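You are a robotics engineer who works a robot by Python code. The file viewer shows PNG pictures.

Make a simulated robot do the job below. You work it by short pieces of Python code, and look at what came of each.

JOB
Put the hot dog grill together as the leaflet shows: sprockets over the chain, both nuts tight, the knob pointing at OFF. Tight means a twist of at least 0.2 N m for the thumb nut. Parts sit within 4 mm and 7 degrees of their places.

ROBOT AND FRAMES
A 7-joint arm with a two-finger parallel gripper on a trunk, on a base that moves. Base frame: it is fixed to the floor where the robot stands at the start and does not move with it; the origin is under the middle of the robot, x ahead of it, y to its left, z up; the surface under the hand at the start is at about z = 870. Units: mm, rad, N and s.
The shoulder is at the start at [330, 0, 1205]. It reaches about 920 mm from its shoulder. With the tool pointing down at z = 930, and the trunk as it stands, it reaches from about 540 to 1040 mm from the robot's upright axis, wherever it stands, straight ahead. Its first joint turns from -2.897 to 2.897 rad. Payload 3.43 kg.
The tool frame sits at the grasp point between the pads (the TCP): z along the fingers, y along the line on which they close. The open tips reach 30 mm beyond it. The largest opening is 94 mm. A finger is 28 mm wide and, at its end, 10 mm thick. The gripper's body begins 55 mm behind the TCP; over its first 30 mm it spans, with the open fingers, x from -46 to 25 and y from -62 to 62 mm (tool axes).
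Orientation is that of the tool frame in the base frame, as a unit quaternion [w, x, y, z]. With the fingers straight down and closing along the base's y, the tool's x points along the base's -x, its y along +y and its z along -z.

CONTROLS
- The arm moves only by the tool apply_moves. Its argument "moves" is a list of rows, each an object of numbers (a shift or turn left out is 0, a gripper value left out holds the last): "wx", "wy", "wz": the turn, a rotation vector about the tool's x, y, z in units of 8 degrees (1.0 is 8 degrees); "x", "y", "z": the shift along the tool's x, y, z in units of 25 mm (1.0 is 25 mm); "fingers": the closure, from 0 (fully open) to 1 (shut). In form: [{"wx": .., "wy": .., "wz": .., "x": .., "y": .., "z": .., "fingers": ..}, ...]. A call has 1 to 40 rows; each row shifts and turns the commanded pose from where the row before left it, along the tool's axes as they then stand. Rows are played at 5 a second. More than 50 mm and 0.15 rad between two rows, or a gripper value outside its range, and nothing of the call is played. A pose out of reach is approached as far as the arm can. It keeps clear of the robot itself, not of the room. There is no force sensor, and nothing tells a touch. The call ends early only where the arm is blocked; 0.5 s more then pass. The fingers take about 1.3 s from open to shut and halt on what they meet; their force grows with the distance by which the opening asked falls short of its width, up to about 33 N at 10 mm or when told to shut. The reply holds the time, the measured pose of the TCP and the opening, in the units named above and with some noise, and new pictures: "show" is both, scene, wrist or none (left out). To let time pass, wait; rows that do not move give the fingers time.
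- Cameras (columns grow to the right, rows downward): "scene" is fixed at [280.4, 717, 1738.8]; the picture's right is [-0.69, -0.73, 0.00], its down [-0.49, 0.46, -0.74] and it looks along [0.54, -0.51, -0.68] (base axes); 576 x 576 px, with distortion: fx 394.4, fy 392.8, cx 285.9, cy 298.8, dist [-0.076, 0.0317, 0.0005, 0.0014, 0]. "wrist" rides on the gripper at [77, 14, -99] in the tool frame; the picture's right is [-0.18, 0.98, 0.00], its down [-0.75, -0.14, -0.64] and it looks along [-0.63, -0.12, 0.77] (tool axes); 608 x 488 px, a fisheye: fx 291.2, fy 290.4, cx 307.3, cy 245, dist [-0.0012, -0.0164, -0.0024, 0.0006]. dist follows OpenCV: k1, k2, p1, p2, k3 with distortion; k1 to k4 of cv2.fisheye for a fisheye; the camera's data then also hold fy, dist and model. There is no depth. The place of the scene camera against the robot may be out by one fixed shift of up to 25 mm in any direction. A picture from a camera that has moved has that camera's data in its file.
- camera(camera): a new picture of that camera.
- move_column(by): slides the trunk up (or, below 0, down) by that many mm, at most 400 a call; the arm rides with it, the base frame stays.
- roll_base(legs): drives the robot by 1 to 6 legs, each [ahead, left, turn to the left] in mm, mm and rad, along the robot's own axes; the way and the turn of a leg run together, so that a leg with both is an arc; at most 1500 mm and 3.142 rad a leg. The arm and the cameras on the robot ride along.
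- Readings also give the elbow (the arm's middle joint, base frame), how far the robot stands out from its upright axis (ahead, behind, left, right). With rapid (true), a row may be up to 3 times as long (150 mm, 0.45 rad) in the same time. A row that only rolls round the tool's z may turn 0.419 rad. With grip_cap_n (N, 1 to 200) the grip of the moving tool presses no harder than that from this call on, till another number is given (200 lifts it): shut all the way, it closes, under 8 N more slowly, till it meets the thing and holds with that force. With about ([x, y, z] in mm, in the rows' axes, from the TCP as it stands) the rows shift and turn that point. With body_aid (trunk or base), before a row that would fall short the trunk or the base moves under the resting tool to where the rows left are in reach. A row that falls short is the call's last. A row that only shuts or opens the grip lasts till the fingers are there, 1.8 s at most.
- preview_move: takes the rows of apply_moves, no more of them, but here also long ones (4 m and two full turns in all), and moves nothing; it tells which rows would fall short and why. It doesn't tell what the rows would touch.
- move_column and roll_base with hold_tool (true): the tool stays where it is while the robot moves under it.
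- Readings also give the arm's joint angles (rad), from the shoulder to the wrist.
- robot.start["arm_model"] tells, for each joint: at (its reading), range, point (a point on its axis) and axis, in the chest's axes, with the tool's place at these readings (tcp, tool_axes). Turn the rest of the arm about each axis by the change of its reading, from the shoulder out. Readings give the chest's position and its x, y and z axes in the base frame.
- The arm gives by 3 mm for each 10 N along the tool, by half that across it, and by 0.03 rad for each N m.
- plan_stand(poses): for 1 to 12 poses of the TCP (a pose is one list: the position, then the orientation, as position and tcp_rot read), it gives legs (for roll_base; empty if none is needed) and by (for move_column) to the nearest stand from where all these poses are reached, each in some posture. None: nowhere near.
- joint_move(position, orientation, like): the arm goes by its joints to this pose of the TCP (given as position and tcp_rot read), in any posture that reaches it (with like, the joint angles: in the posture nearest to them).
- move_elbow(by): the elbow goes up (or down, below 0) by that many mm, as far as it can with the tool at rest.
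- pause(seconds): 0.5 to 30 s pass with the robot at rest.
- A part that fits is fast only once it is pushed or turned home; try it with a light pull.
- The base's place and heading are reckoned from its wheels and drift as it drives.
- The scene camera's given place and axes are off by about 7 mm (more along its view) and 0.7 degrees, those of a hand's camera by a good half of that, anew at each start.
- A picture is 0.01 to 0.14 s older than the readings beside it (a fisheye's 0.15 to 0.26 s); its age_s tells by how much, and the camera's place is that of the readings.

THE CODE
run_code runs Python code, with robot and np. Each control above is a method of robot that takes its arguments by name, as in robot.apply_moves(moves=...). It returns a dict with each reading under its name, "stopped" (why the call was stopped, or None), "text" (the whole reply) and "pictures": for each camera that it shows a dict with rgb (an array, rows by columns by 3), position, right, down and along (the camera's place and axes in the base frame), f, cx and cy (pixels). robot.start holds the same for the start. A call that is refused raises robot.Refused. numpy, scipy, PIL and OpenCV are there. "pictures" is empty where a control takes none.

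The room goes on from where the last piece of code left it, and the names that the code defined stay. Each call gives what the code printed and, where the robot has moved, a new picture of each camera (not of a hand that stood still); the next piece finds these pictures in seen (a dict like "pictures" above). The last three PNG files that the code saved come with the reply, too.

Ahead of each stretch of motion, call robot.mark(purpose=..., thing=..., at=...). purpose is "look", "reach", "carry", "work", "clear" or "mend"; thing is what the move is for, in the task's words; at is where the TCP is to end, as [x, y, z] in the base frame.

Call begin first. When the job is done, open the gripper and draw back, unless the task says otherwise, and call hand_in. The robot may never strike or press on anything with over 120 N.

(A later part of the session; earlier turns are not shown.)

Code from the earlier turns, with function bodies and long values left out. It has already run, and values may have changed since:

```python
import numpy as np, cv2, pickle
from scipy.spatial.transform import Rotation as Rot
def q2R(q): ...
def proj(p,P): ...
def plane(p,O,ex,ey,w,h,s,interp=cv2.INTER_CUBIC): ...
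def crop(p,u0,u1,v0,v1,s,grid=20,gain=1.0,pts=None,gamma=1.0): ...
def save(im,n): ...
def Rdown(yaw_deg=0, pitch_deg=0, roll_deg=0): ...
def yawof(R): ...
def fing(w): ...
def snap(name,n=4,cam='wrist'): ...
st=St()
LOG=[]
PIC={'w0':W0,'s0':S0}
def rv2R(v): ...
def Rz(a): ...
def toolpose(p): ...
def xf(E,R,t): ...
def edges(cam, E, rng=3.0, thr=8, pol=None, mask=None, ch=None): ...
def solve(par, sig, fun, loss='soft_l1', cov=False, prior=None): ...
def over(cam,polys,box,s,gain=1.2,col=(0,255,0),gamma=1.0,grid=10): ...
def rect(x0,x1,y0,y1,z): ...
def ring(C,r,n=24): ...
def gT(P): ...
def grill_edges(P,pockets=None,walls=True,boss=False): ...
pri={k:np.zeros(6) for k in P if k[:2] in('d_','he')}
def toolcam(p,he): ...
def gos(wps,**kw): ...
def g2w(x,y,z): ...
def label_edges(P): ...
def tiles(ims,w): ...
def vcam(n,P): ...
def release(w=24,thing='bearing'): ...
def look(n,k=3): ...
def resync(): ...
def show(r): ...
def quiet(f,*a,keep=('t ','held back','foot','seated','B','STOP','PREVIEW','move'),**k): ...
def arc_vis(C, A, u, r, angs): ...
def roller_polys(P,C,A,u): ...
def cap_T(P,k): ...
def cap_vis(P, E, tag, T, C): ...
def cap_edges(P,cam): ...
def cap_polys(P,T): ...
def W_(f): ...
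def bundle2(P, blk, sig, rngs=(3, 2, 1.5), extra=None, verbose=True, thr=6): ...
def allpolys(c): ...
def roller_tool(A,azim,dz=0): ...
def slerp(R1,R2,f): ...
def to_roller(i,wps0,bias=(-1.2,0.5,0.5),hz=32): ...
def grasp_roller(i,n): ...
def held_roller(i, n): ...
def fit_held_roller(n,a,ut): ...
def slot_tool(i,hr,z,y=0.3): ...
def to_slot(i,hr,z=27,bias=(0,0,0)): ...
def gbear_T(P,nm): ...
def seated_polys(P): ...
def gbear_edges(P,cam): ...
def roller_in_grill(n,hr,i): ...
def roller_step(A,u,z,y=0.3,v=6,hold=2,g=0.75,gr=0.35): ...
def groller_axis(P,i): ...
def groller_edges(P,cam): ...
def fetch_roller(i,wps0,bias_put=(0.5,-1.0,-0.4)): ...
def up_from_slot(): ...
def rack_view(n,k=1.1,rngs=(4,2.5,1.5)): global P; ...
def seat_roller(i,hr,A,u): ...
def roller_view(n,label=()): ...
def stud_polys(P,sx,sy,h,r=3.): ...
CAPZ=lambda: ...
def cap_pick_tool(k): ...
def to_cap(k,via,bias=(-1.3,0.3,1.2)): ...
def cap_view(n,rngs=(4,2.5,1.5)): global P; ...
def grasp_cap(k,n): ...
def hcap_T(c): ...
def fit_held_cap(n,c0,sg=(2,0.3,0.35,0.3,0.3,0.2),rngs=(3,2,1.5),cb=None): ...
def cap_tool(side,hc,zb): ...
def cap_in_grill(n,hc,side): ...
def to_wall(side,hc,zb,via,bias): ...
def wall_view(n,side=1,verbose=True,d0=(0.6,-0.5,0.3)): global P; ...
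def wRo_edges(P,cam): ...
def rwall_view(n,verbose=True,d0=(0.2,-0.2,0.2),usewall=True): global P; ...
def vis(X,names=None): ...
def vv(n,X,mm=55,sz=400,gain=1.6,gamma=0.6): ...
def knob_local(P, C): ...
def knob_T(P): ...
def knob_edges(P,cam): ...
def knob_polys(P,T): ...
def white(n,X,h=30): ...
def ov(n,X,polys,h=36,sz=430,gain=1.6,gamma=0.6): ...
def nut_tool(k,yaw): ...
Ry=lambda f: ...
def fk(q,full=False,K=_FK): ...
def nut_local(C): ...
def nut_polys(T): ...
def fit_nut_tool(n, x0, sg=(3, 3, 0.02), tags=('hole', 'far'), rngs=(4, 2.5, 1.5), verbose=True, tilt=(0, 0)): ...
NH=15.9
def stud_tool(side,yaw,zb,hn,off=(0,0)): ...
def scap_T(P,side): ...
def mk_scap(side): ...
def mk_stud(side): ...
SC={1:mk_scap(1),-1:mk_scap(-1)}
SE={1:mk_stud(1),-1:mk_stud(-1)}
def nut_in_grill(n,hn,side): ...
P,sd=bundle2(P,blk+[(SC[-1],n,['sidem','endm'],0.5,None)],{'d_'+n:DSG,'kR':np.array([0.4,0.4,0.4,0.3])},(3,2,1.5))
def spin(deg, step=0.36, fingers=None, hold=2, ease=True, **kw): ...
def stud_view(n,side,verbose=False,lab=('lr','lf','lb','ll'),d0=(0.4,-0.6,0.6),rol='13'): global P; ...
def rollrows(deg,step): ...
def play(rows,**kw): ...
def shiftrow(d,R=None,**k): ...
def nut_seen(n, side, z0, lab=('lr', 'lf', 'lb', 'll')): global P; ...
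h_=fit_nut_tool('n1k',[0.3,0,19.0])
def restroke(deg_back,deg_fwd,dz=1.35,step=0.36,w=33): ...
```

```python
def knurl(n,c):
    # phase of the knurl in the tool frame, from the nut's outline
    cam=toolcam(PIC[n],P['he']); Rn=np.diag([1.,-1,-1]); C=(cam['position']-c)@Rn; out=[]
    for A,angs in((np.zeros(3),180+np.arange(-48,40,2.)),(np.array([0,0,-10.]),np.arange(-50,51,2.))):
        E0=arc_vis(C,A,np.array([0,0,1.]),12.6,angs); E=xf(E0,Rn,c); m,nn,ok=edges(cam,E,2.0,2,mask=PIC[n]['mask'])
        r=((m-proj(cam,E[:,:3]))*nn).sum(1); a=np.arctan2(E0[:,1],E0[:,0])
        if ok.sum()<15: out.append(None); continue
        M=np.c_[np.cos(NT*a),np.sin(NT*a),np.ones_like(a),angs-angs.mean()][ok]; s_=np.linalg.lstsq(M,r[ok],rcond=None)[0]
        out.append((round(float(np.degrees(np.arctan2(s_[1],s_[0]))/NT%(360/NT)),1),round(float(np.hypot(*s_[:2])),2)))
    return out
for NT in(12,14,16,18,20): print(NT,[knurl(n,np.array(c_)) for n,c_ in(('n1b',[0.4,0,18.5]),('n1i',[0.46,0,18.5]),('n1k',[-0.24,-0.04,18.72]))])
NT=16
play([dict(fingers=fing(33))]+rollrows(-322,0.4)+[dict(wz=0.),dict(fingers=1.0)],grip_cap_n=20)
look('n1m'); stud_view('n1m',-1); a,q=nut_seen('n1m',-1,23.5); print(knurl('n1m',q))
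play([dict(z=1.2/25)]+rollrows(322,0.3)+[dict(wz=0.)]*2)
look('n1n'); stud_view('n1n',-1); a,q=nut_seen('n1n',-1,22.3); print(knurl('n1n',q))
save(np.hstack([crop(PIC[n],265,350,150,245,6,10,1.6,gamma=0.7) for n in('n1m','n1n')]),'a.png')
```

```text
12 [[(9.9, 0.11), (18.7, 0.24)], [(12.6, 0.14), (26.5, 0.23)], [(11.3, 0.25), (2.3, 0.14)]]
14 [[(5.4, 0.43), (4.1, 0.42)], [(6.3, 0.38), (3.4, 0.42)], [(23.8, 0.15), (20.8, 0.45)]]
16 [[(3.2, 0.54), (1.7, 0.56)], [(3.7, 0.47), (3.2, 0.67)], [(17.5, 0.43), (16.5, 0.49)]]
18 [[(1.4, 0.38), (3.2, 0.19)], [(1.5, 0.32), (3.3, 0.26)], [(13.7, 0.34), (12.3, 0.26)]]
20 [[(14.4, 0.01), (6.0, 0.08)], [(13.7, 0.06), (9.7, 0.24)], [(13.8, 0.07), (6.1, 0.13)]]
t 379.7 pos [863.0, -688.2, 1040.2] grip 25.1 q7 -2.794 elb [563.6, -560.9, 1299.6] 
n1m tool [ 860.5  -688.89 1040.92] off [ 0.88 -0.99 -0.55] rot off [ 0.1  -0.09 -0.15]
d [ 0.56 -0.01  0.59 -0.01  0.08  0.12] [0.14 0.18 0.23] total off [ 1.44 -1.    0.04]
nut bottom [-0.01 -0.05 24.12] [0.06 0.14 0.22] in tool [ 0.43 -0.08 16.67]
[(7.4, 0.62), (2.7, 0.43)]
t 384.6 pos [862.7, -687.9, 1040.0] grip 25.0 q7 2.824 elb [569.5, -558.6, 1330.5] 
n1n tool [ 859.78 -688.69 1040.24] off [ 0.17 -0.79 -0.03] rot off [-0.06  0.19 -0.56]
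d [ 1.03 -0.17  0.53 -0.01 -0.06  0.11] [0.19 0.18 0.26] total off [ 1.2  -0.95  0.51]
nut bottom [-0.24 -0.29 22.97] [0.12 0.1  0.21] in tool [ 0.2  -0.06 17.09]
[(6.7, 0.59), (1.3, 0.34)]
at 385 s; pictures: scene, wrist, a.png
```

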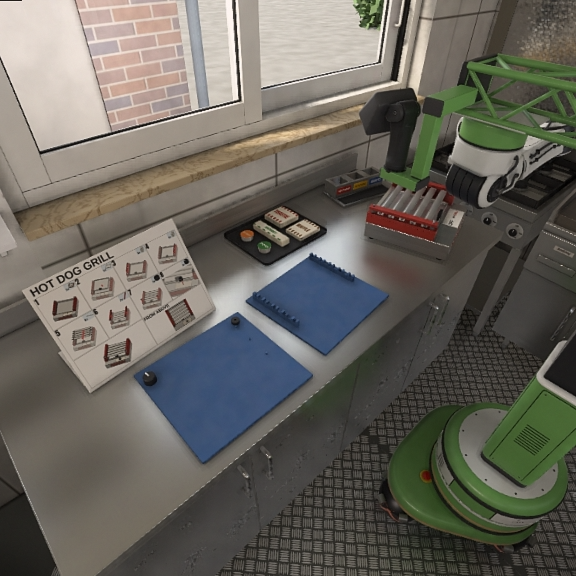

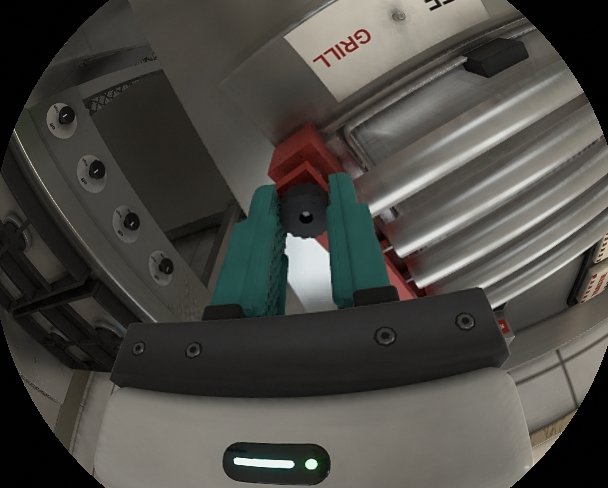

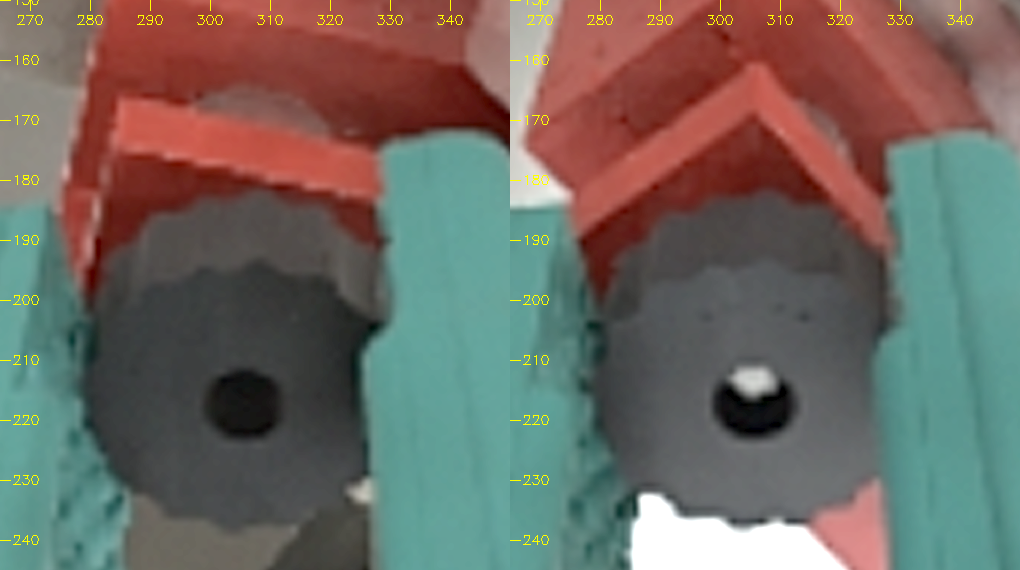

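```python
def nutcheck(n,side,z0,**k):
    quiet(look,n) if False else look(n); stud_view(n,side,**k); a,q=nut_seen(n,side,z0)
    Pt,Rt=vcam(n,P)['tool']; lag=np.degrees(Rot.from_matrix(Rt@st.R.T).as_rotvec())[2]; print(' >> lag',round(lag,2),'knurl',knurl(n,q),'grip',st.r['grip_width'],'yaw',round(yawof(st.R),1)); return a,q,lag
play([dict(fingers=fing(33))]+rollrows(-322,0.4)+[dict(wz=0.),dict(fingers=1.0)])
_=nutcheck('n1o',-1,23)
play([dict(z=0.7/25)]+rollrows(235,0.3)+[dict(wz=0.)]*2)
_=nutcheck('n1p',-1,22.2)
save(np.hstack([crop(PIC[n],265,350,150,245,6,10,1.6,gamma=0.7) for n in('n1o','n1p')]),'a.png')
```

```text
t 390.0 pos [863.6, -688.1, 1042.1] grip 24.5 q7 -2.786 elb [562.9, -559.3, 1299.3] 
n1o tool [ 860.51 -688.16 1041.41] off [ 0.9  -0.26  1.14] rot off [-0.22 -0.04 -0.4 ]
d [ 0.59 -0.49  0.41 -0.03  0.07  0.11] [0.14 0.18 0.23] total off [ 1.49 -0.75  1.56]
nut bottom [ 0.08 -0.01 23.43] [0.07 0.14 0.22] in tool [ 0.34 -0.1  17.67]
 >> lag -0.3 knurl [(18.0, 0.51), (21.5, 0.6)] grip 24.5 yaw -48.0
t 394.1 pos [862.7, -688.1, 1040.2] grip 24.5 q7 1.307 elb [563.2, -559.1, 1315.4] 
n1p tool [ 860.05 -688.26 1040.23] off [ 0.43 -0.36  0.66] rot off [ 0.12 -0.08 -0.28]
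d [ 0.63  0.17  0.83 -0.01 -0.05  0.02] [0.22 0.21 0.37] total off [ 1.07 -0.19  1.49]
nut bottom [ 0.01 -0.06 22.7 ] [0.11 0.11 0.21] in tool [ 0.53 -0.14 17.64]
 >> lag -0.26 knurl [(9.0, 0.53), (9.8, 0.18)] grip 24.5 yaw 77.0
at 394 s; pictures: scene, wrist, a.png
```

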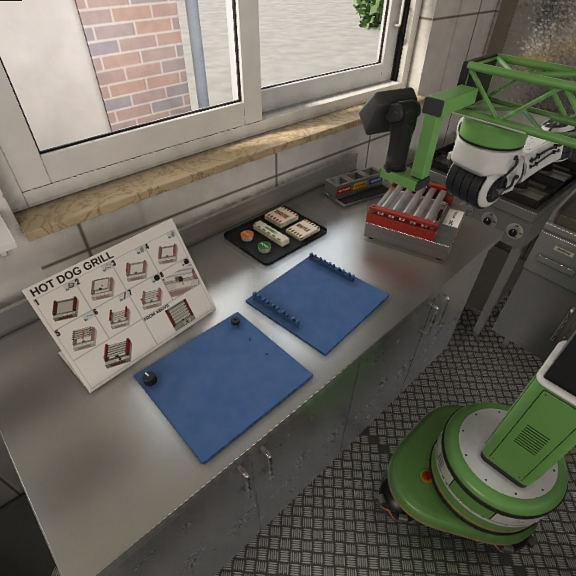

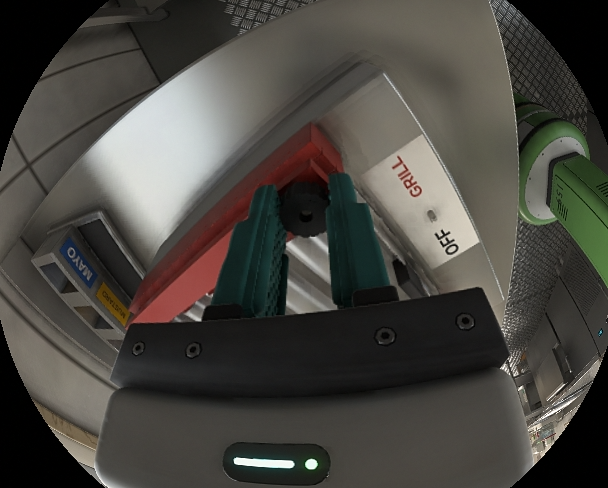

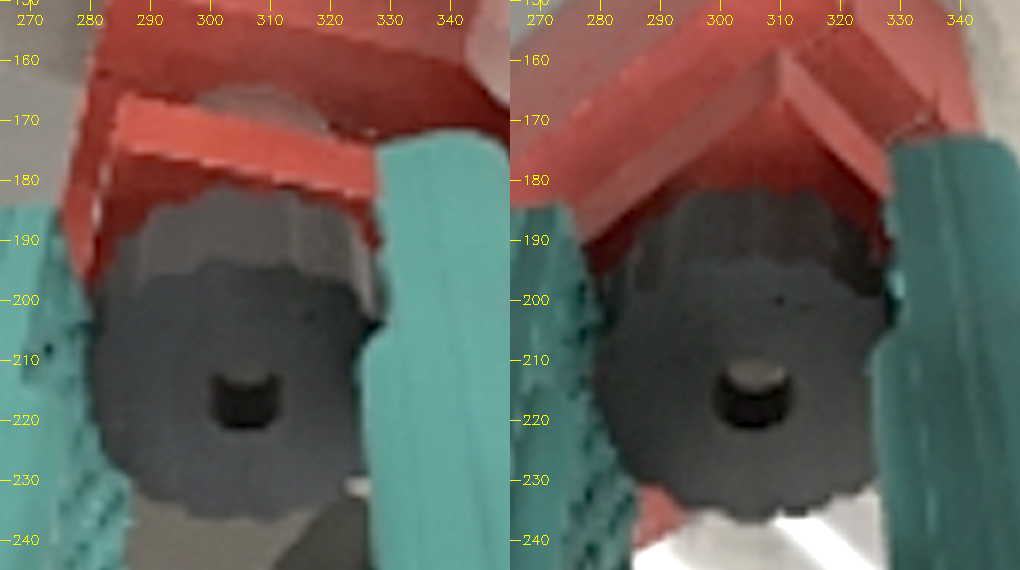

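```python
def holez(n,gain=2.2):
    im=crop(PIC[n],293,319,203,229,16,None,gain,gamma=0.7); cv2.putText(im,n,(5,20),0,0.6,(255,255,0),1); return im
save(tiles([holez(n) for n in('n1i','n1k','n1l','n1n','n1o','n1p')],3),'a.png')
def flat(n,c,gain=2.0):
    cam=toolcam(PIC[n],P['he']); im=plane(cam,c+[17,-17,0],[0,1,0],[-1,0,0],34,34,12); im=np.clip(255*(np.clip(im*gain,0,255)/255)**0.7,0,255).astype(np.uint8)
    for k in range(16):
        a=np.radians(k*22.5); cv2.line(im,(int(204+168*np.sin(a)),int(204-168*np.cos(a))),(int(204+185*np.sin(a)),int(204-185*np.cos(a))),(255,255,0),1)
    cv2.putText(im,n,(5,20),0,0.6,(255,255,0),1); return im
import io,contextlib
def Q_(f,*a,**k):
    with contextlib.redirect_stdout(io.StringIO()): return f(*a,**k)
ims=[]
for n in('n1k','n1l','n1m','n1n','n1o','n1p'):
    a,q=Q_(nut_seen,n,-1,23.5); ims.append(flat(n,q))
save(tiles(ims,3),'b.png')
for l in LOG[-8:]:
    Rr=q2R(l[2]['tcp_rot']); print(l[2]['clock'],np.degrees(Rot.from_matrix(Rr@l[1].T).as_rotvec()).round(2),l[2]['grip_width'])
```

```text
360.3 [-0.06  0.15  0.1 ] 33.2
365.3 [-0.11  0.01  0.13] 24.3
370.3 [ 0.09  0.21 -0.16] 25.0
374.4 [ 0.    0.   -0.21] 25.0
379.7 [ 0.06 -0.15  0.1 ] 25.1
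384.6 [ 0.02  0.23 -0.33] 25.0
390.0 [-0.15 -0.06 -0.16] 24.5
394.1 [ 0.07 -0.09 -0.07] 24.5
at 394 s; pictures: a.png, b.png
```

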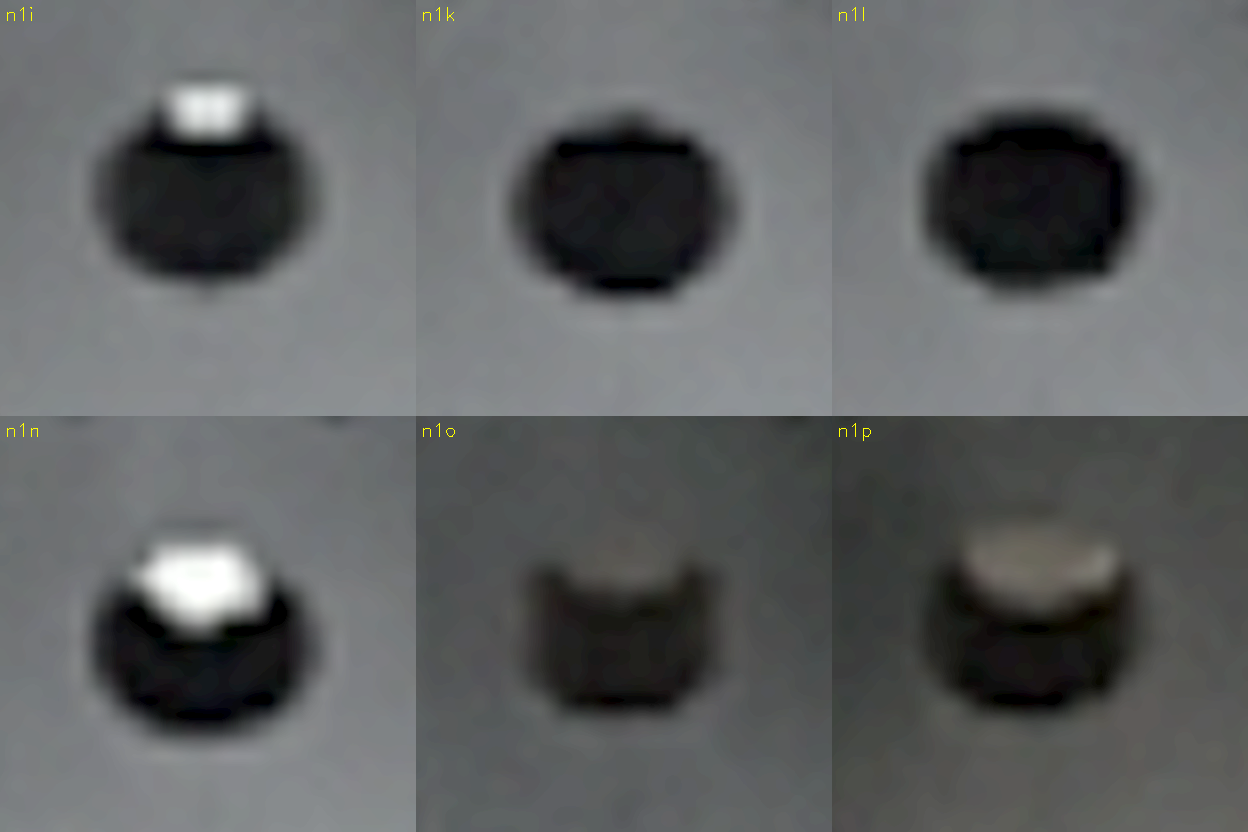

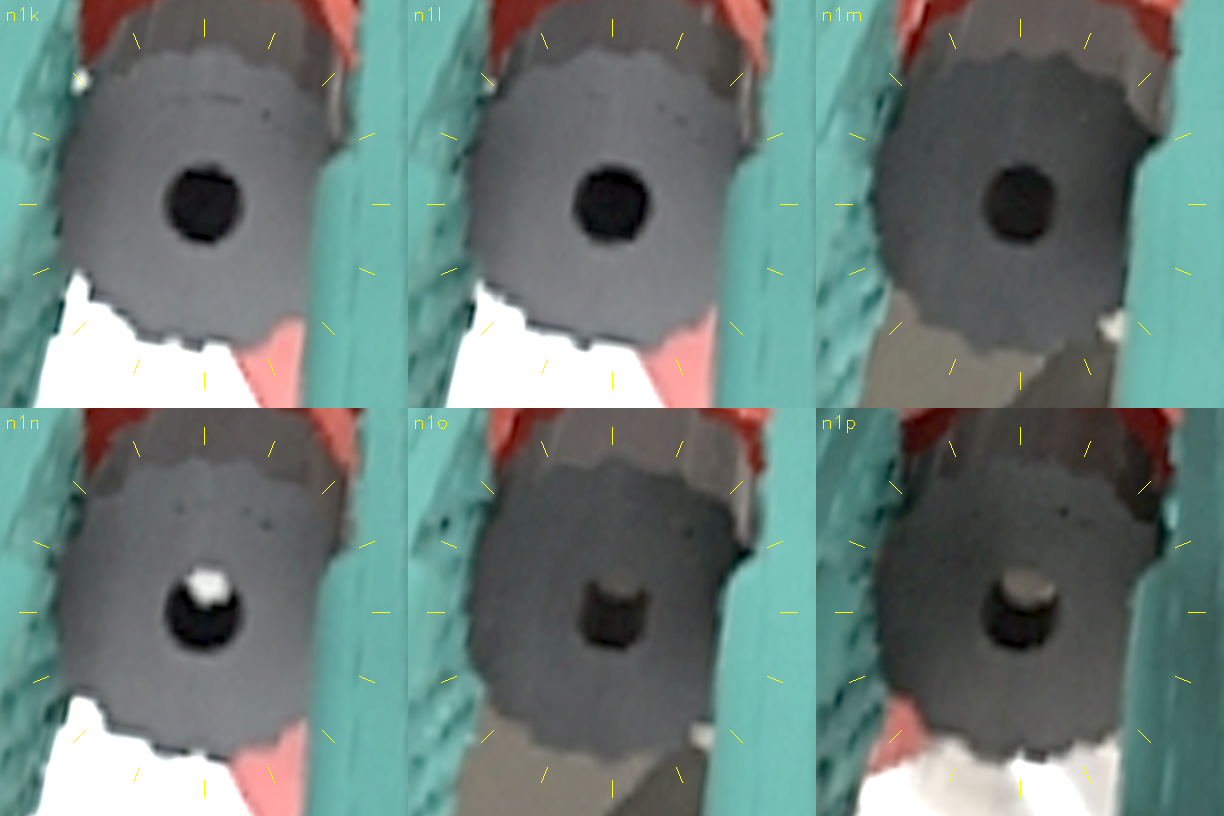

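```python
def twist(deg,n=2,**kw):
    r=play([dict(wz=deg/8/n)]*n,**kw); print('lag by reading',np.degrees(Rot.from_matrix(q2R(r['tcp_rot'])@st.R.T).as_rotvec())[2].round(2)); return r
twist(11)
a,q,lag=nutcheck('n1q',-1,22.2)
save(np.hstack([flat(n,Q_(nut_seen,n,-1,22.5)[1]) for n in('n1p','n1q')]),'a.png')
```

```text
t 394.9 pos [862.9, -687.6, 1040.2] grip 25.0 q7 1.496 elb [564.9, -556.3, 1315.4] 
lag by reading 0.24
n1q tool [ 860.36 -687.67 1040.18] off [0.75 0.23 0.61] rot off [ 0.01 -0.16  0.05]
d [-0.1  -0.91 -0.16  0.04 -0.01  0.08] [0.23 0.25 0.38] total off [ 0.65 -0.68  0.45]
nut bottom [ 0.02 -0.11 20.54] [0.12 0.1  0.21] in tool [-0.1  -0.45 18.76]
 >> lag 0.13 knurl [(17.1, 0.34), (19.7, 0.36)] grip 25.0 yaw 66.0
at 395 s; pictures: scene, wrist, a.png
```

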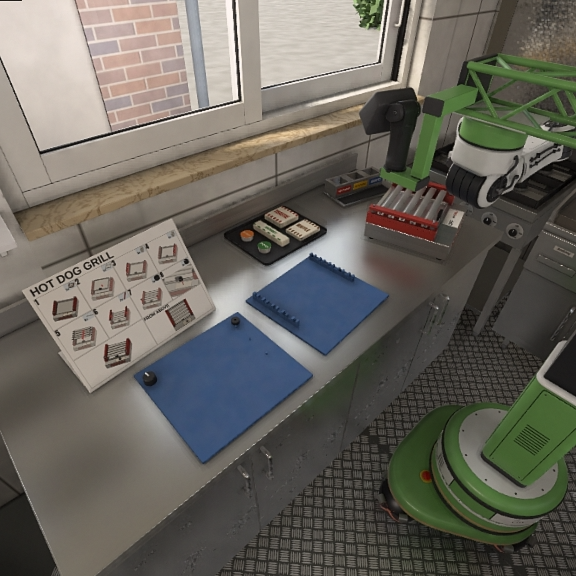

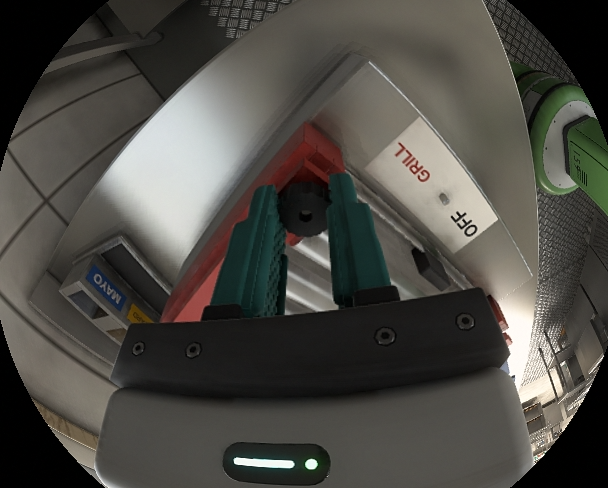

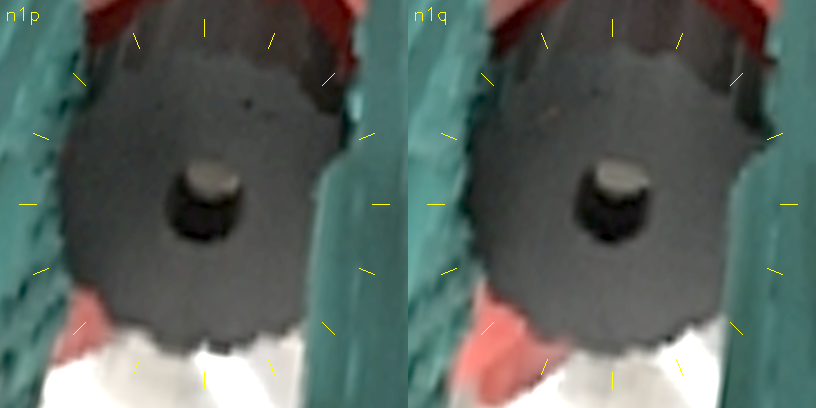

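```python
play([dict(fingers=1.0),dict(wz=0.)],grip_cap_n=200)
twist(22.5+11,4)
a,q,lag=nutcheck('n1r',-1,22.2)
save(np.hstack([flat(n,Q_(fit_nut_tool,n,[0.3,0,17.7])) for n in('n1p','n1q','n1r')]),'a.png')
print([knurl(n,Q_(fit_nut_tool,n,[0.3,0,17.7])) for n in('n1p','n1q','n1r')])
```

```text
t 395.6 pos [863.0, -687.7, 1040.2] grip 24.7 q7 1.499 elb [567.1, -559.5, 1313.1] 
t 396.8 pos [863.1, -688.2, 1040.1] grip 24.7 q7 2.065 elb [568.0, -560.1, 1318.3] 
lag by reading 0.85
n1r tool [ 860.4  -688.58 1040.27] off [ 0.78 -0.68  0.7 ] rot off [ 0.18 -0.22  0.58]
d [-0.38 -1.85 -0.45 -0.02 -0.    0.09] [0.23 0.21 0.37] total off [ 0.4  -2.53  0.26]
nut bottom [ 0.02 -0.14 20.1 ] [0.15 0.1  0.25] in tool [-1.5   1.04 19.01]
 >> lag 0.67 knurl [(12.5, 0.48), None] grip 24.7 yaw 32.5
[[(9.0, 0.54), (9.7, 0.19)], [(17.3, 0.35), (19.4, 0.55)], [(20.7, 0.47), (0.8, 0.27)]]
at 397 s; pictures: scene, wrist, a.png
```

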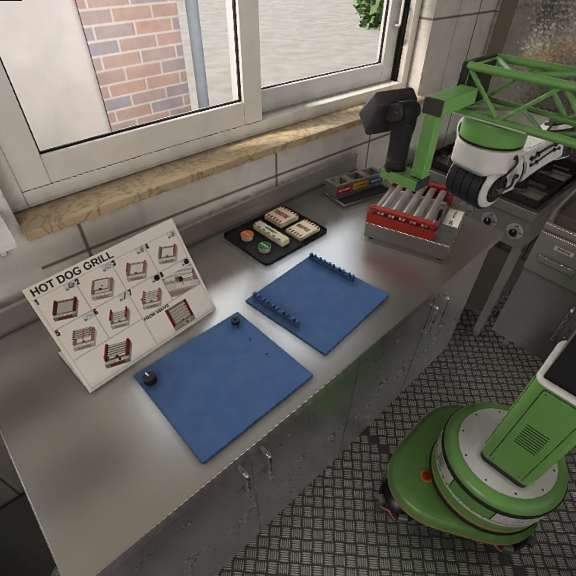

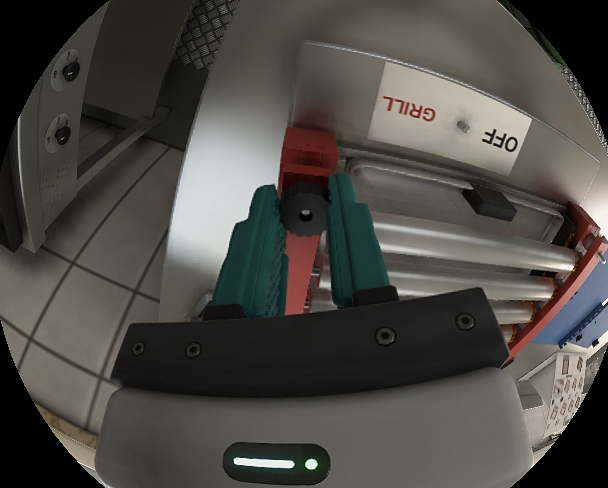

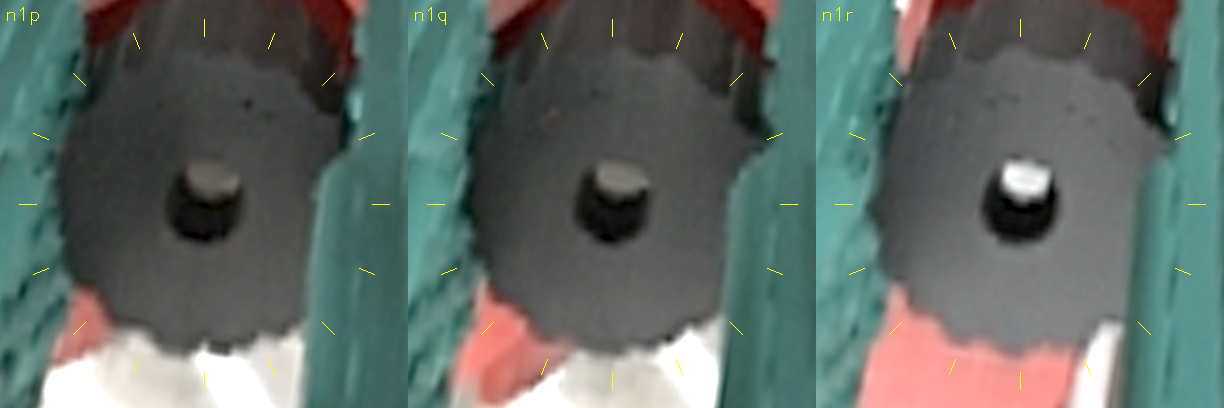

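```python
def grill_shift(n,side,verbose=True):
    Q=dict(P); Q['d_'+n]=np.zeros(6); old=dict(pri); pri['d_'+n]=np.zeros(6)
    blk=[(W_(label_edges),n,['lr','lf','lb','ll'],0.5,None),(groller_edges,n,(lambda t:t[1:] in('body',) and t[0] in '12'),1.0,None),(W_(grill_edges),n,['eRf','eLf'],0.7,None)]
    Q,sd=bundle2(Q,blk,{'d_'+n:np.array([3,3,0.8,0.1,0.1,2])},(4,3,2,1.5),verbose=verbose); pri.update(old); print(n,Q['d_'+n].round(2),sd['d_'+n].round(2)); return Q
for n in('n1n','n1p','n1q'): grill_shift(n,-1,False)
Q=grill_shift('n1r',-1)
c=vcam('n1r',Q); pol=cap_polys(P,scap_T(P,-1))[:2]+cap_polys(P,scap_T(P,1))[:2]+[xf(rect(P['lx0'],P['lx1'],P['ly0'],P['ly1'],P['lz']),*gT(P)),xf(rect(-P['wl'],P['wl'],-160,-128,0),*gT(P))]
for i in (1,2): pol+=roller_polys(P,c['position'],*groller_axis(P,i))
pol+=nut_polys((np.eye(3),g2w(-108,-144,38)))
save(over(c,pol,(250,608,40,320),3.6,1.2),'a.png')
```

```text
n1n [ 1.64  0.3   0.56 -0.03  0.01  0.45] [0.2  0.18 0.3  0.09 0.09 0.09]
n1p [ 0.93  0.51  0.42 -0.    0.05  0.14] [0.22 0.27 0.36 0.08 0.09 0.12]
n1q [ 0.75  0.28  0.46 -0.04  0.05  1.57] [0.22 0.25 0.36 0.08 0.09 0.11]
<lambda> n1r 41 med 0.40 {}
groller_edges n1r 28 med 0.65 {'1body': 0.7}
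<lambda> n1r 1 med 0.07 {}
n1r [ 0.21 -0.87 -0.49  0.07 -0.01  1.61] [0.27 0.22 0.33 0.09 0.09 0.12]
at 397 s; pictures: a.png
```

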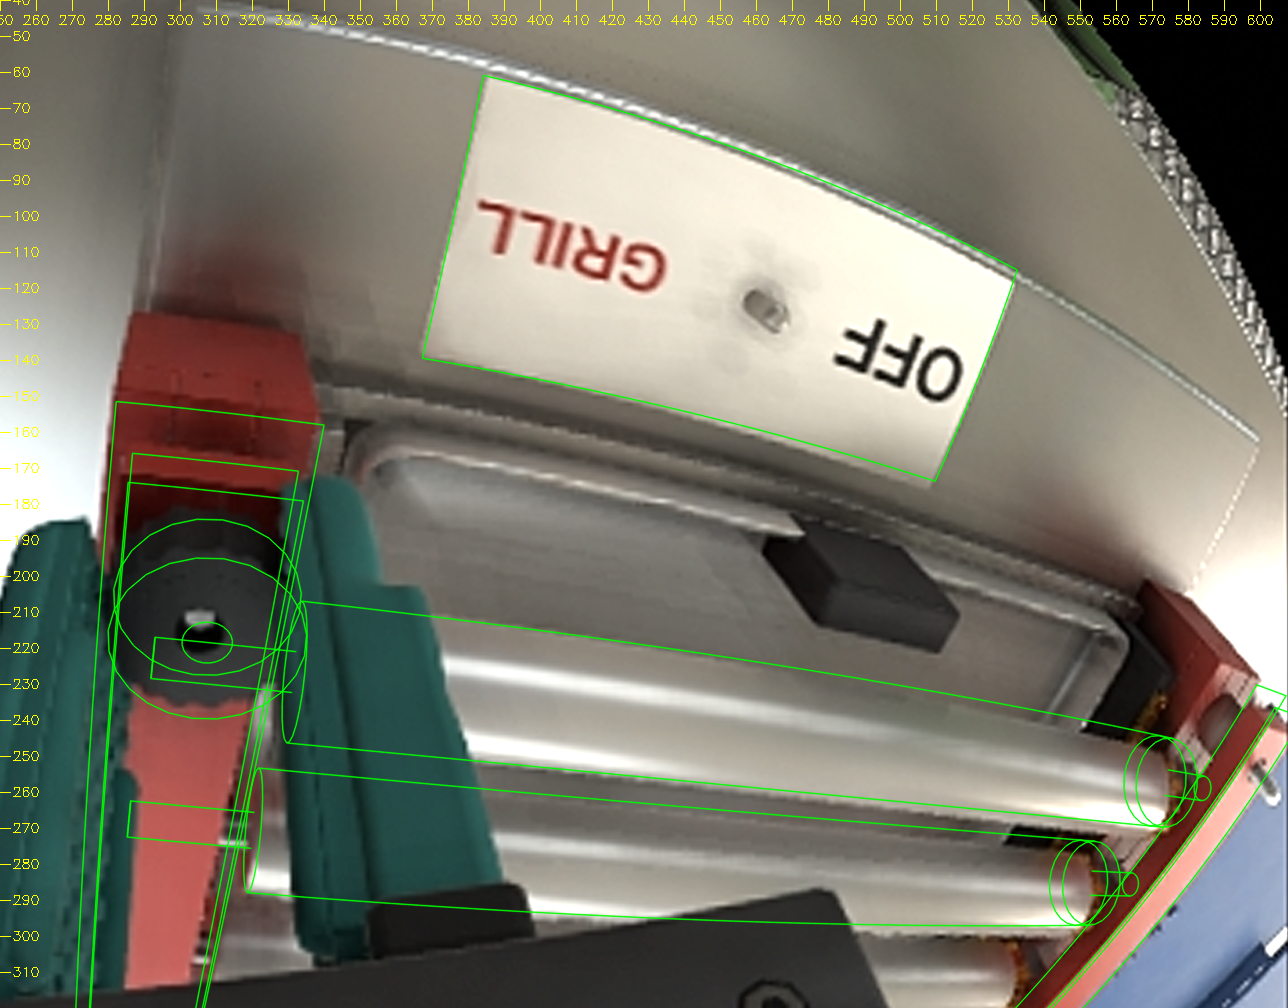

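```python
r=robot.pause(seconds=0.5); st.r=r; show(r); print('lag by reading',np.degrees(Rot.from_matrix(q2R(r['tcp_rot'])@st.R.T).as_rotvec()).round(2))
a,q,lag=nutcheck('n1s',-1,22.2); Q=grill_shift('n1s',-1)
print([knurl(n,Q_(fit_nut_tool,n,[0.3,0,17.7])) for n in('n1r','n1s')])
```

```text
t 397.3 pos [863.1, -688.3, 1040.0] grip 24.4 q7 2.07 elb [568.0, -560.1, 1318.3] 
lag by reading [ 0.21 -0.3   0.38]
n1s tool [ 860.37 -688.47 1039.39] off [ 0.75 -0.57 -0.18] rot off [ 0.21 -0.21  0.22]
d [ 0.82  0.33  1.31 -0.04 -0.13  0.08] [0.21 0.13 0.3 ] total off [ 1.57 -0.25  1.13]
nut bottom [-0.   -0.06 22.57] [0.15 0.05 0.21] in tool [ 0.75 -0.13 17.4 ]
 >> lag 0.3 knurl [(21.2, 0.43), (1.7, 0.36)] grip 24.4 yaw 32.5
<lambda> n1s 48 med 0.14 {}
groller_edges n1s 46 med 0.20 {}
<lambda> n1s 5 med 0.47 {'eRf': 0.8}
n1s [ 1.14  0.19  1.07 -0.01  0.02  0.09] [0.22 0.16 0.3  0.08 0.09 0.08]
[[(20.7, 0.47), (0.8, 0.27)], [(21.3, 0.42), (1.7, 0.36)]]
at 397 s; pictures: scene, wrist
```

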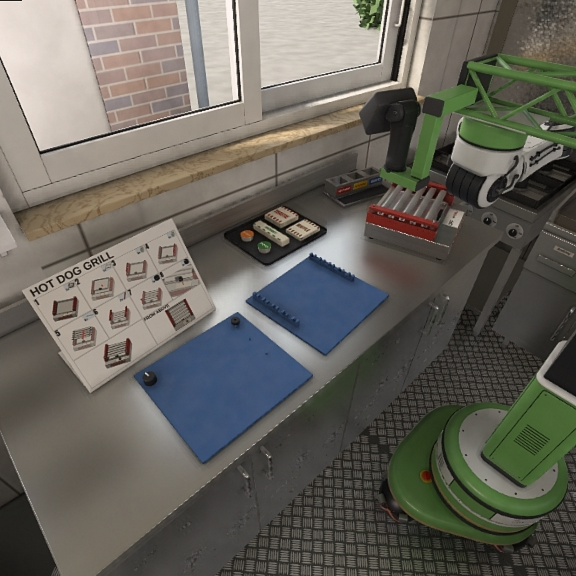

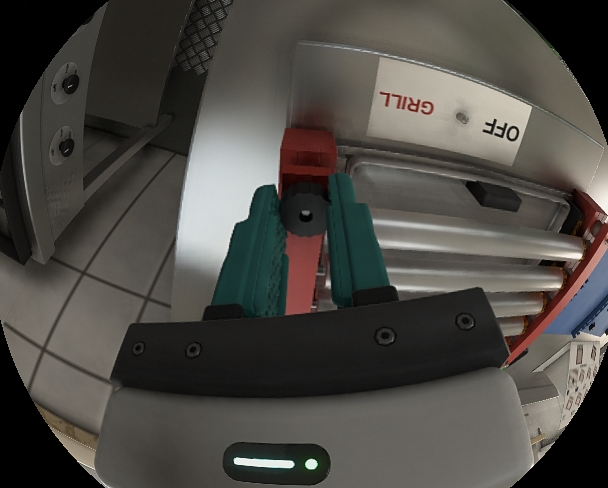

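```python
r=play([dict(wz=11/8/3)]*3+[dict(wz=0.)]); print('lag by reading',np.degrees(Rot.from_matrix(q2R(r['tcp_rot'])@st.R.T).as_rotvec()).round(2))
a,q,lag=nutcheck('n1t',-1,22.2)
print([knurl(n,Q_(fit_nut_tool,n,[0.3,0,17.7])) for n in('n1s','n1t')])
save(np.hstack([flat(n,Q_(fit_nut_tool,n,[0.3,0,17.7])) for n in('n1s','n1t')]),'a.png')
```

```text
t 398.2 pos [862.9, -688.4, 1039.9] grip 24.9 q7 2.269 elb [566.9, -561.9, 1325.0] 
lag by reading [-0.11 -0.02  0.29]
n1t tool [ 860.8  -688.   1039.52] off [ 1.19 -0.1  -0.05] rot off [-0.04 -0.01  0.07]
d [-0.22 -0.3   0.37 -0.04 -0.1   0.41] [0.21 0.15 0.29] total off [ 0.97 -0.41  0.32]
nut bottom [-0.03  0.11 21.37] [0.14 0.06 0.21] in tool [ 0.01 -0.13 17.8 ]
 >> lag 0.48 knurl [(10.5, 0.51), (12.8, 0.46)] grip 24.9 yaw 21.5
[[(21.3, 0.42), (1.7, 0.36)], [(10.2, 0.51), (13.0, 0.48)]]
at 398 s; pictures: scene, wrist, a.png
```

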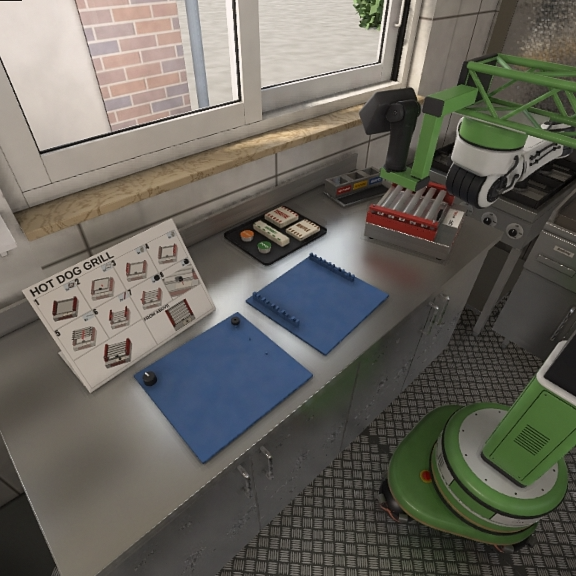

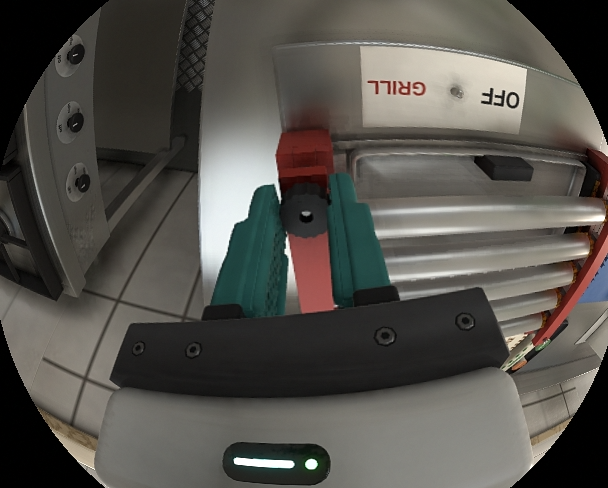

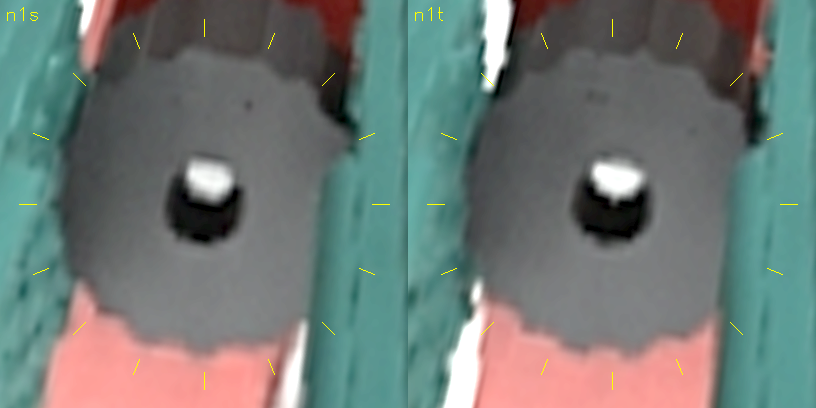

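```python
release(36,'thumb nut')
p0=st.p.copy(); Ra=st.R.copy()
gos([(p0+[0,0,22],Rz(4)@Ra,None,18),(p0+[0,6,52],Rz(22)@Ra,None,28)],hold=2)
look('n1u'); stud_view('n1u',-1); a,q=nut_seen('n1u',-1,22.2)
robot.mark(purpose='reach',thing='thumb nut',at=[962,305,915])
before=toolpose(PIC['n1u'])
r=robot.roll_base(legs=[[0,226,0]]); print(r['text'])
st.r=r; st.stand=3; P['so3']=P['so2'].copy(); pri['so3']=P['so2'].copy()
after=toolpose(snap('tmp',1)); print(before[0],after[0],yawof(before[1]),yawof(after[1]))
```

```text
t 399.3 pos [862.3, -687.9, 1040.0] grip 35.6 q7 2.276 elb [567.1, -562.0, 1325.4] 
t 400.8 pos [862.4, -682.8, 1092.7] grip 35.6 q7 1.906 elb [562.0, -555.9, 1349.8] 
n1u tool [ 860.23 -683.17 1092.26] off [ 0.61 -1.27  0.69] rot off [-0.13  0.01 -0.37]
d [ 0.79  0.36  1.88  0.02 -0.09 -0.09] [0.27 0.2  0.36] total off [ 1.4  -0.92  2.57]
nut bottom [ 0.05 -0.2  22.71] [0.14 0.06 0.32] in tool [ 4.16 -4.02 70.72]
clock: 402.7
position: [861.2, -456.4, 1093.7]
tcp_rot: [0.0, -0.369, 0.93, -0.001]
grip_width: 35.6
joint angles: [1.799, 1.716, -1.791, 1.349, -1.381, 1.389, 1.909]
elbow: [558.4, -330.3, 1350.8]
trunk travel left (down, up): [-499.0, 111.0]
robot x, y, heading: [278.8, 35.3, 0.009]
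stands out: [634.0, 450.0, 300.0, 600.0]
chest position: [606.6, 36.5, 1304.5]
chest axes: [[1.0, 0.0055, -0.0001], [-0.0055, 1.0, -0.0001], [0.0001, 0.0001, 1.0]]
[ 862.39 -682.79 1092.26] [ 861.37 -456.44 1093.56] 43.32631442351663 43.23921215528082
at 403 s; pictures: scene, wrist
```

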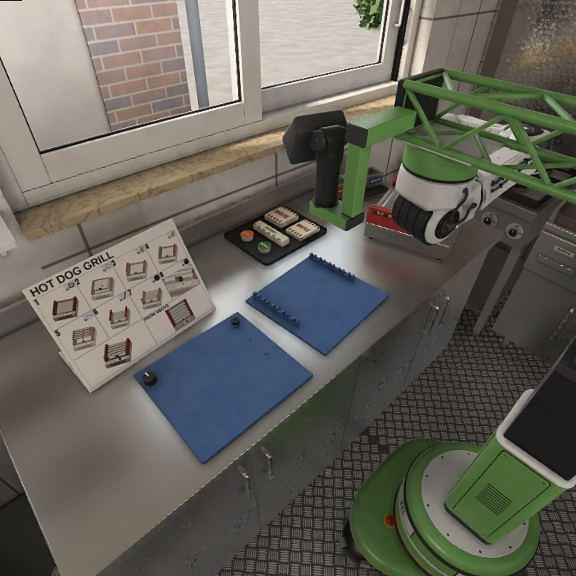

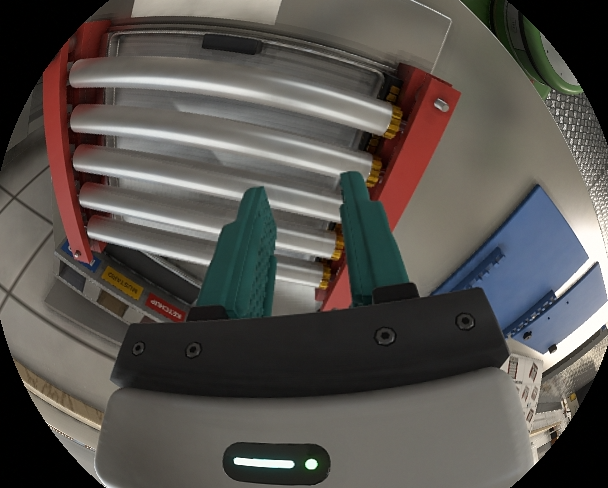

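```python
offu=PIC['n1u']['off'].copy(); yaw_off=yawof(vcam('n1u',dict(P,d_n1u=np.zeros(6)))['tool'][1])-yawof(st.R)
look('s3a'); n='s3a'
blk=[(W_(label_edges),n,['lb','ll','lr'],0.5,None),(groller_edges,n,(lambda t:t[1:] in('body',) and t[0] in '123'),1.0,None),(SC[1],n,['sidep','endm'],0.5,None),(SC[-1],n,['sidem'],0.7,None),(SE[1],n,['sil'],0.7,None)]
pri['d_s3a']=np.array([0.4,-0.3,0.6,0,0,0]); P['d_s3a']=pri['d_s3a'].copy()
P,sd=bundle2(P,blk,{'so3':np.array([4,4,0.5]),'d_s3a':np.array([0.2,0.2,0.8,0.1,0.1,0.05]),'kL':np.array([0.4,0.4,0.4,0.3])},(6,4,2.5,1.5))
print(P['so3'],sd['so3'],P['d_s3a'],P['kL'],sd['kL'])
c=vcam(n,P); pol=cap_polys(P,scap_T(P,-1))[:2]+cap_polys(P,scap_T(P,1))[:2]+[xf(rect(P['lx0'],P['lx1'],P['ly0'],P['ly1'],P['lz']),*gT(P))]+[xf(ring([-108,P['hy'],z],3),*gT(P)) for z in(21.9,32.5)]
for i in (1,2,3,4,5): pol+=roller_polys(P,c['position'],*groller_axis(P,i))
save(over(c,pol,(30,480,0,320),3,1.2),'a.png')
```

```text
s3a tool [ 859.97 -456.83 1093.56] off [  0.35 225.07   1.99] rot off [-0.15  0.   -0.45]
<lambda> s3a 17 med 0.15 {}
groller_edges s3a 83 med 0.39 {}
scap_edges s3a 17 med 0.11 {}
scap_edges s3a 15 med 0.08 {}
stud_edges s3a 8 med 0.06 {}
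[ 0.68 -3.74 -0.3 ] [0.61 0.36 0.07] [ 0.4  -0.31 -0.62  0.03  0.04 -0.  ] [ 0.    0.6   0.09 22.12] [0.18 0.28 0.35 0.28]
at 403 s; pictures: a.png
```

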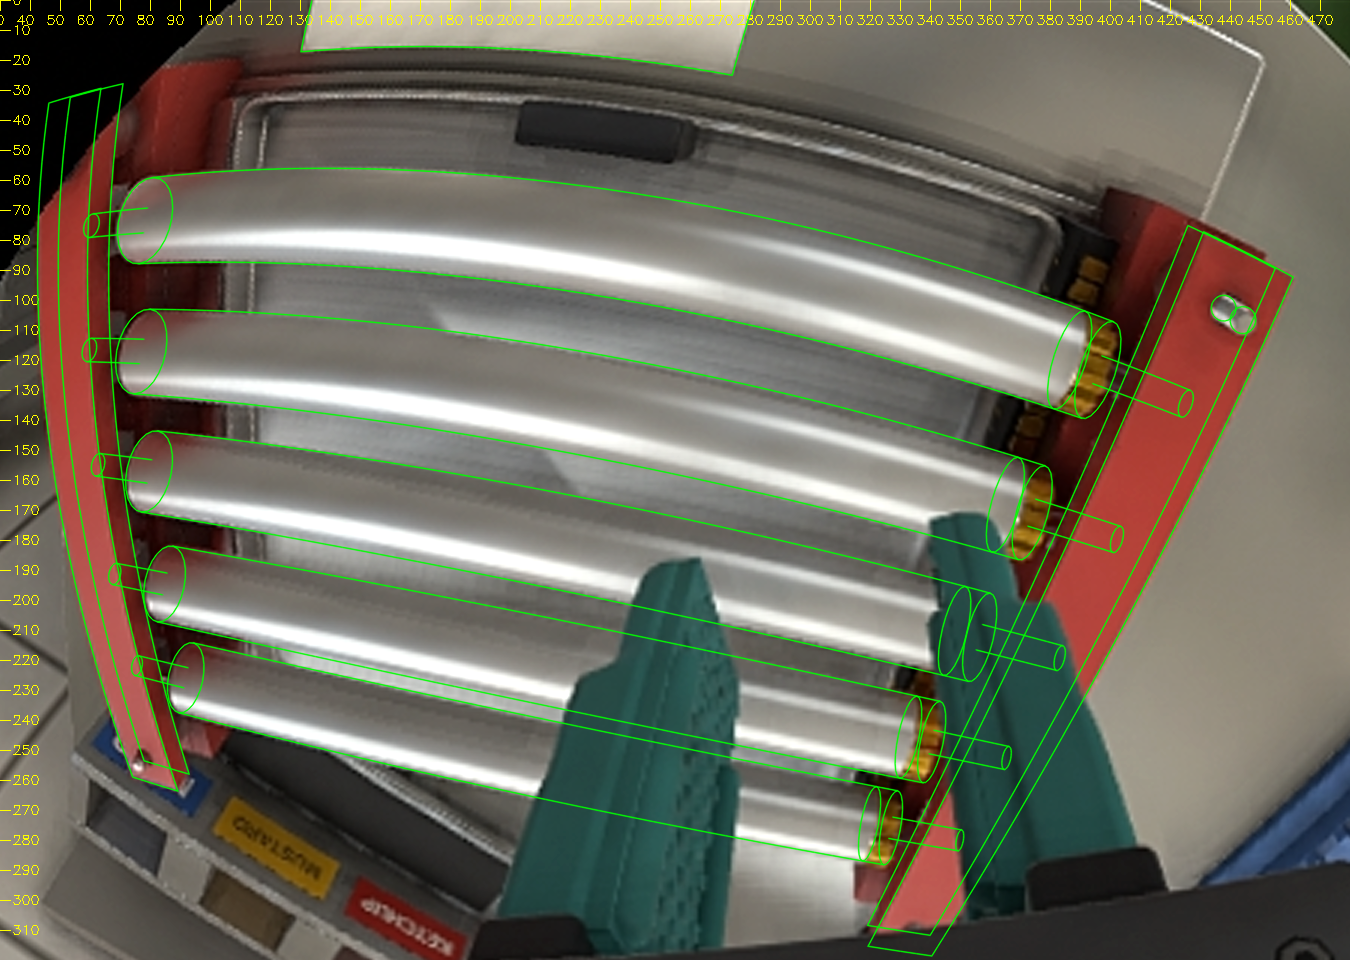

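```python
Pt,Rt=vcam('s3a',P)['tool']
st.p=Pt-np.array([0.9,-1.0,1.2]); st.R=Rz(yawof(Rt)+0.35-yawof(st.R))@st.R; print(st.p,yawof(st.R))
PIC['s3a']['off']=vcam('s3a',dict(P,d_s3a=np.zeros(6)))['tool'][0]-st.p
ya=yawof(st.R)-360; yb=-220; Ry=lambda f:Rdown(ya+f*(yb-ya))
tgt,R=nut_tool('N2',yb); w=fing(38); t2=tgt-np.array([-0.3,-0.3,0.5])
wps=[(np.array([880,-330,1085.]),Ry(0.25),w),(np.array([908,-100,1040.]),Ry(0.62),w),(np.array([938,130,992.]),Ry(0.9),w),(t2+[-4,-26,52],R,w),(t2+[0,0,32],R,w,22),(t2+[0,0,22],R,w,12)]
robot.mark(purpose='reach',thing='thumb nut',at=tgt.round().tolist())
gos(wps,hold=2)
look('n2a'); Pt,Rt=vcam('n2a',P)['tool']
x0=Rt.T@(np.r_[P['N2'],P['nz']+0.4]-Pt); print(x0)
cn=fit_nut_tool('n2a',x0,rngs=(8,4,2.5,1.5)); print(Rt@cn+Pt)
save(ov(toolcam(PIC['n2a'],P['he']),cn,nut_polys((np.diag([1.,-1,-1]),cn)),60,800),'a.png')
```

```text
[ 859.14 -459.28 1091.73] 43.282200876960346
t 407.6 pos [965.9, 308.5, 934.3] grip 37.9 q7 2.194 elb [967.5, -8.9, 1226.7] 
n2a tool [968.19 303.97 934.83] off [ 6.33 -1.05 -1.17] rot off [-0.11 -0.2  -0.42]
[-5.69  3.76 38.79]
nut in tool [-3.37  4.25 38.8 ] [0.06 0.05 0.02] {'far': (35, 0.1), 'hole': (18, -0.03)}
[963.01 302.85 896.02]
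at 408 s; pictures: scene, wrist, a.png
```

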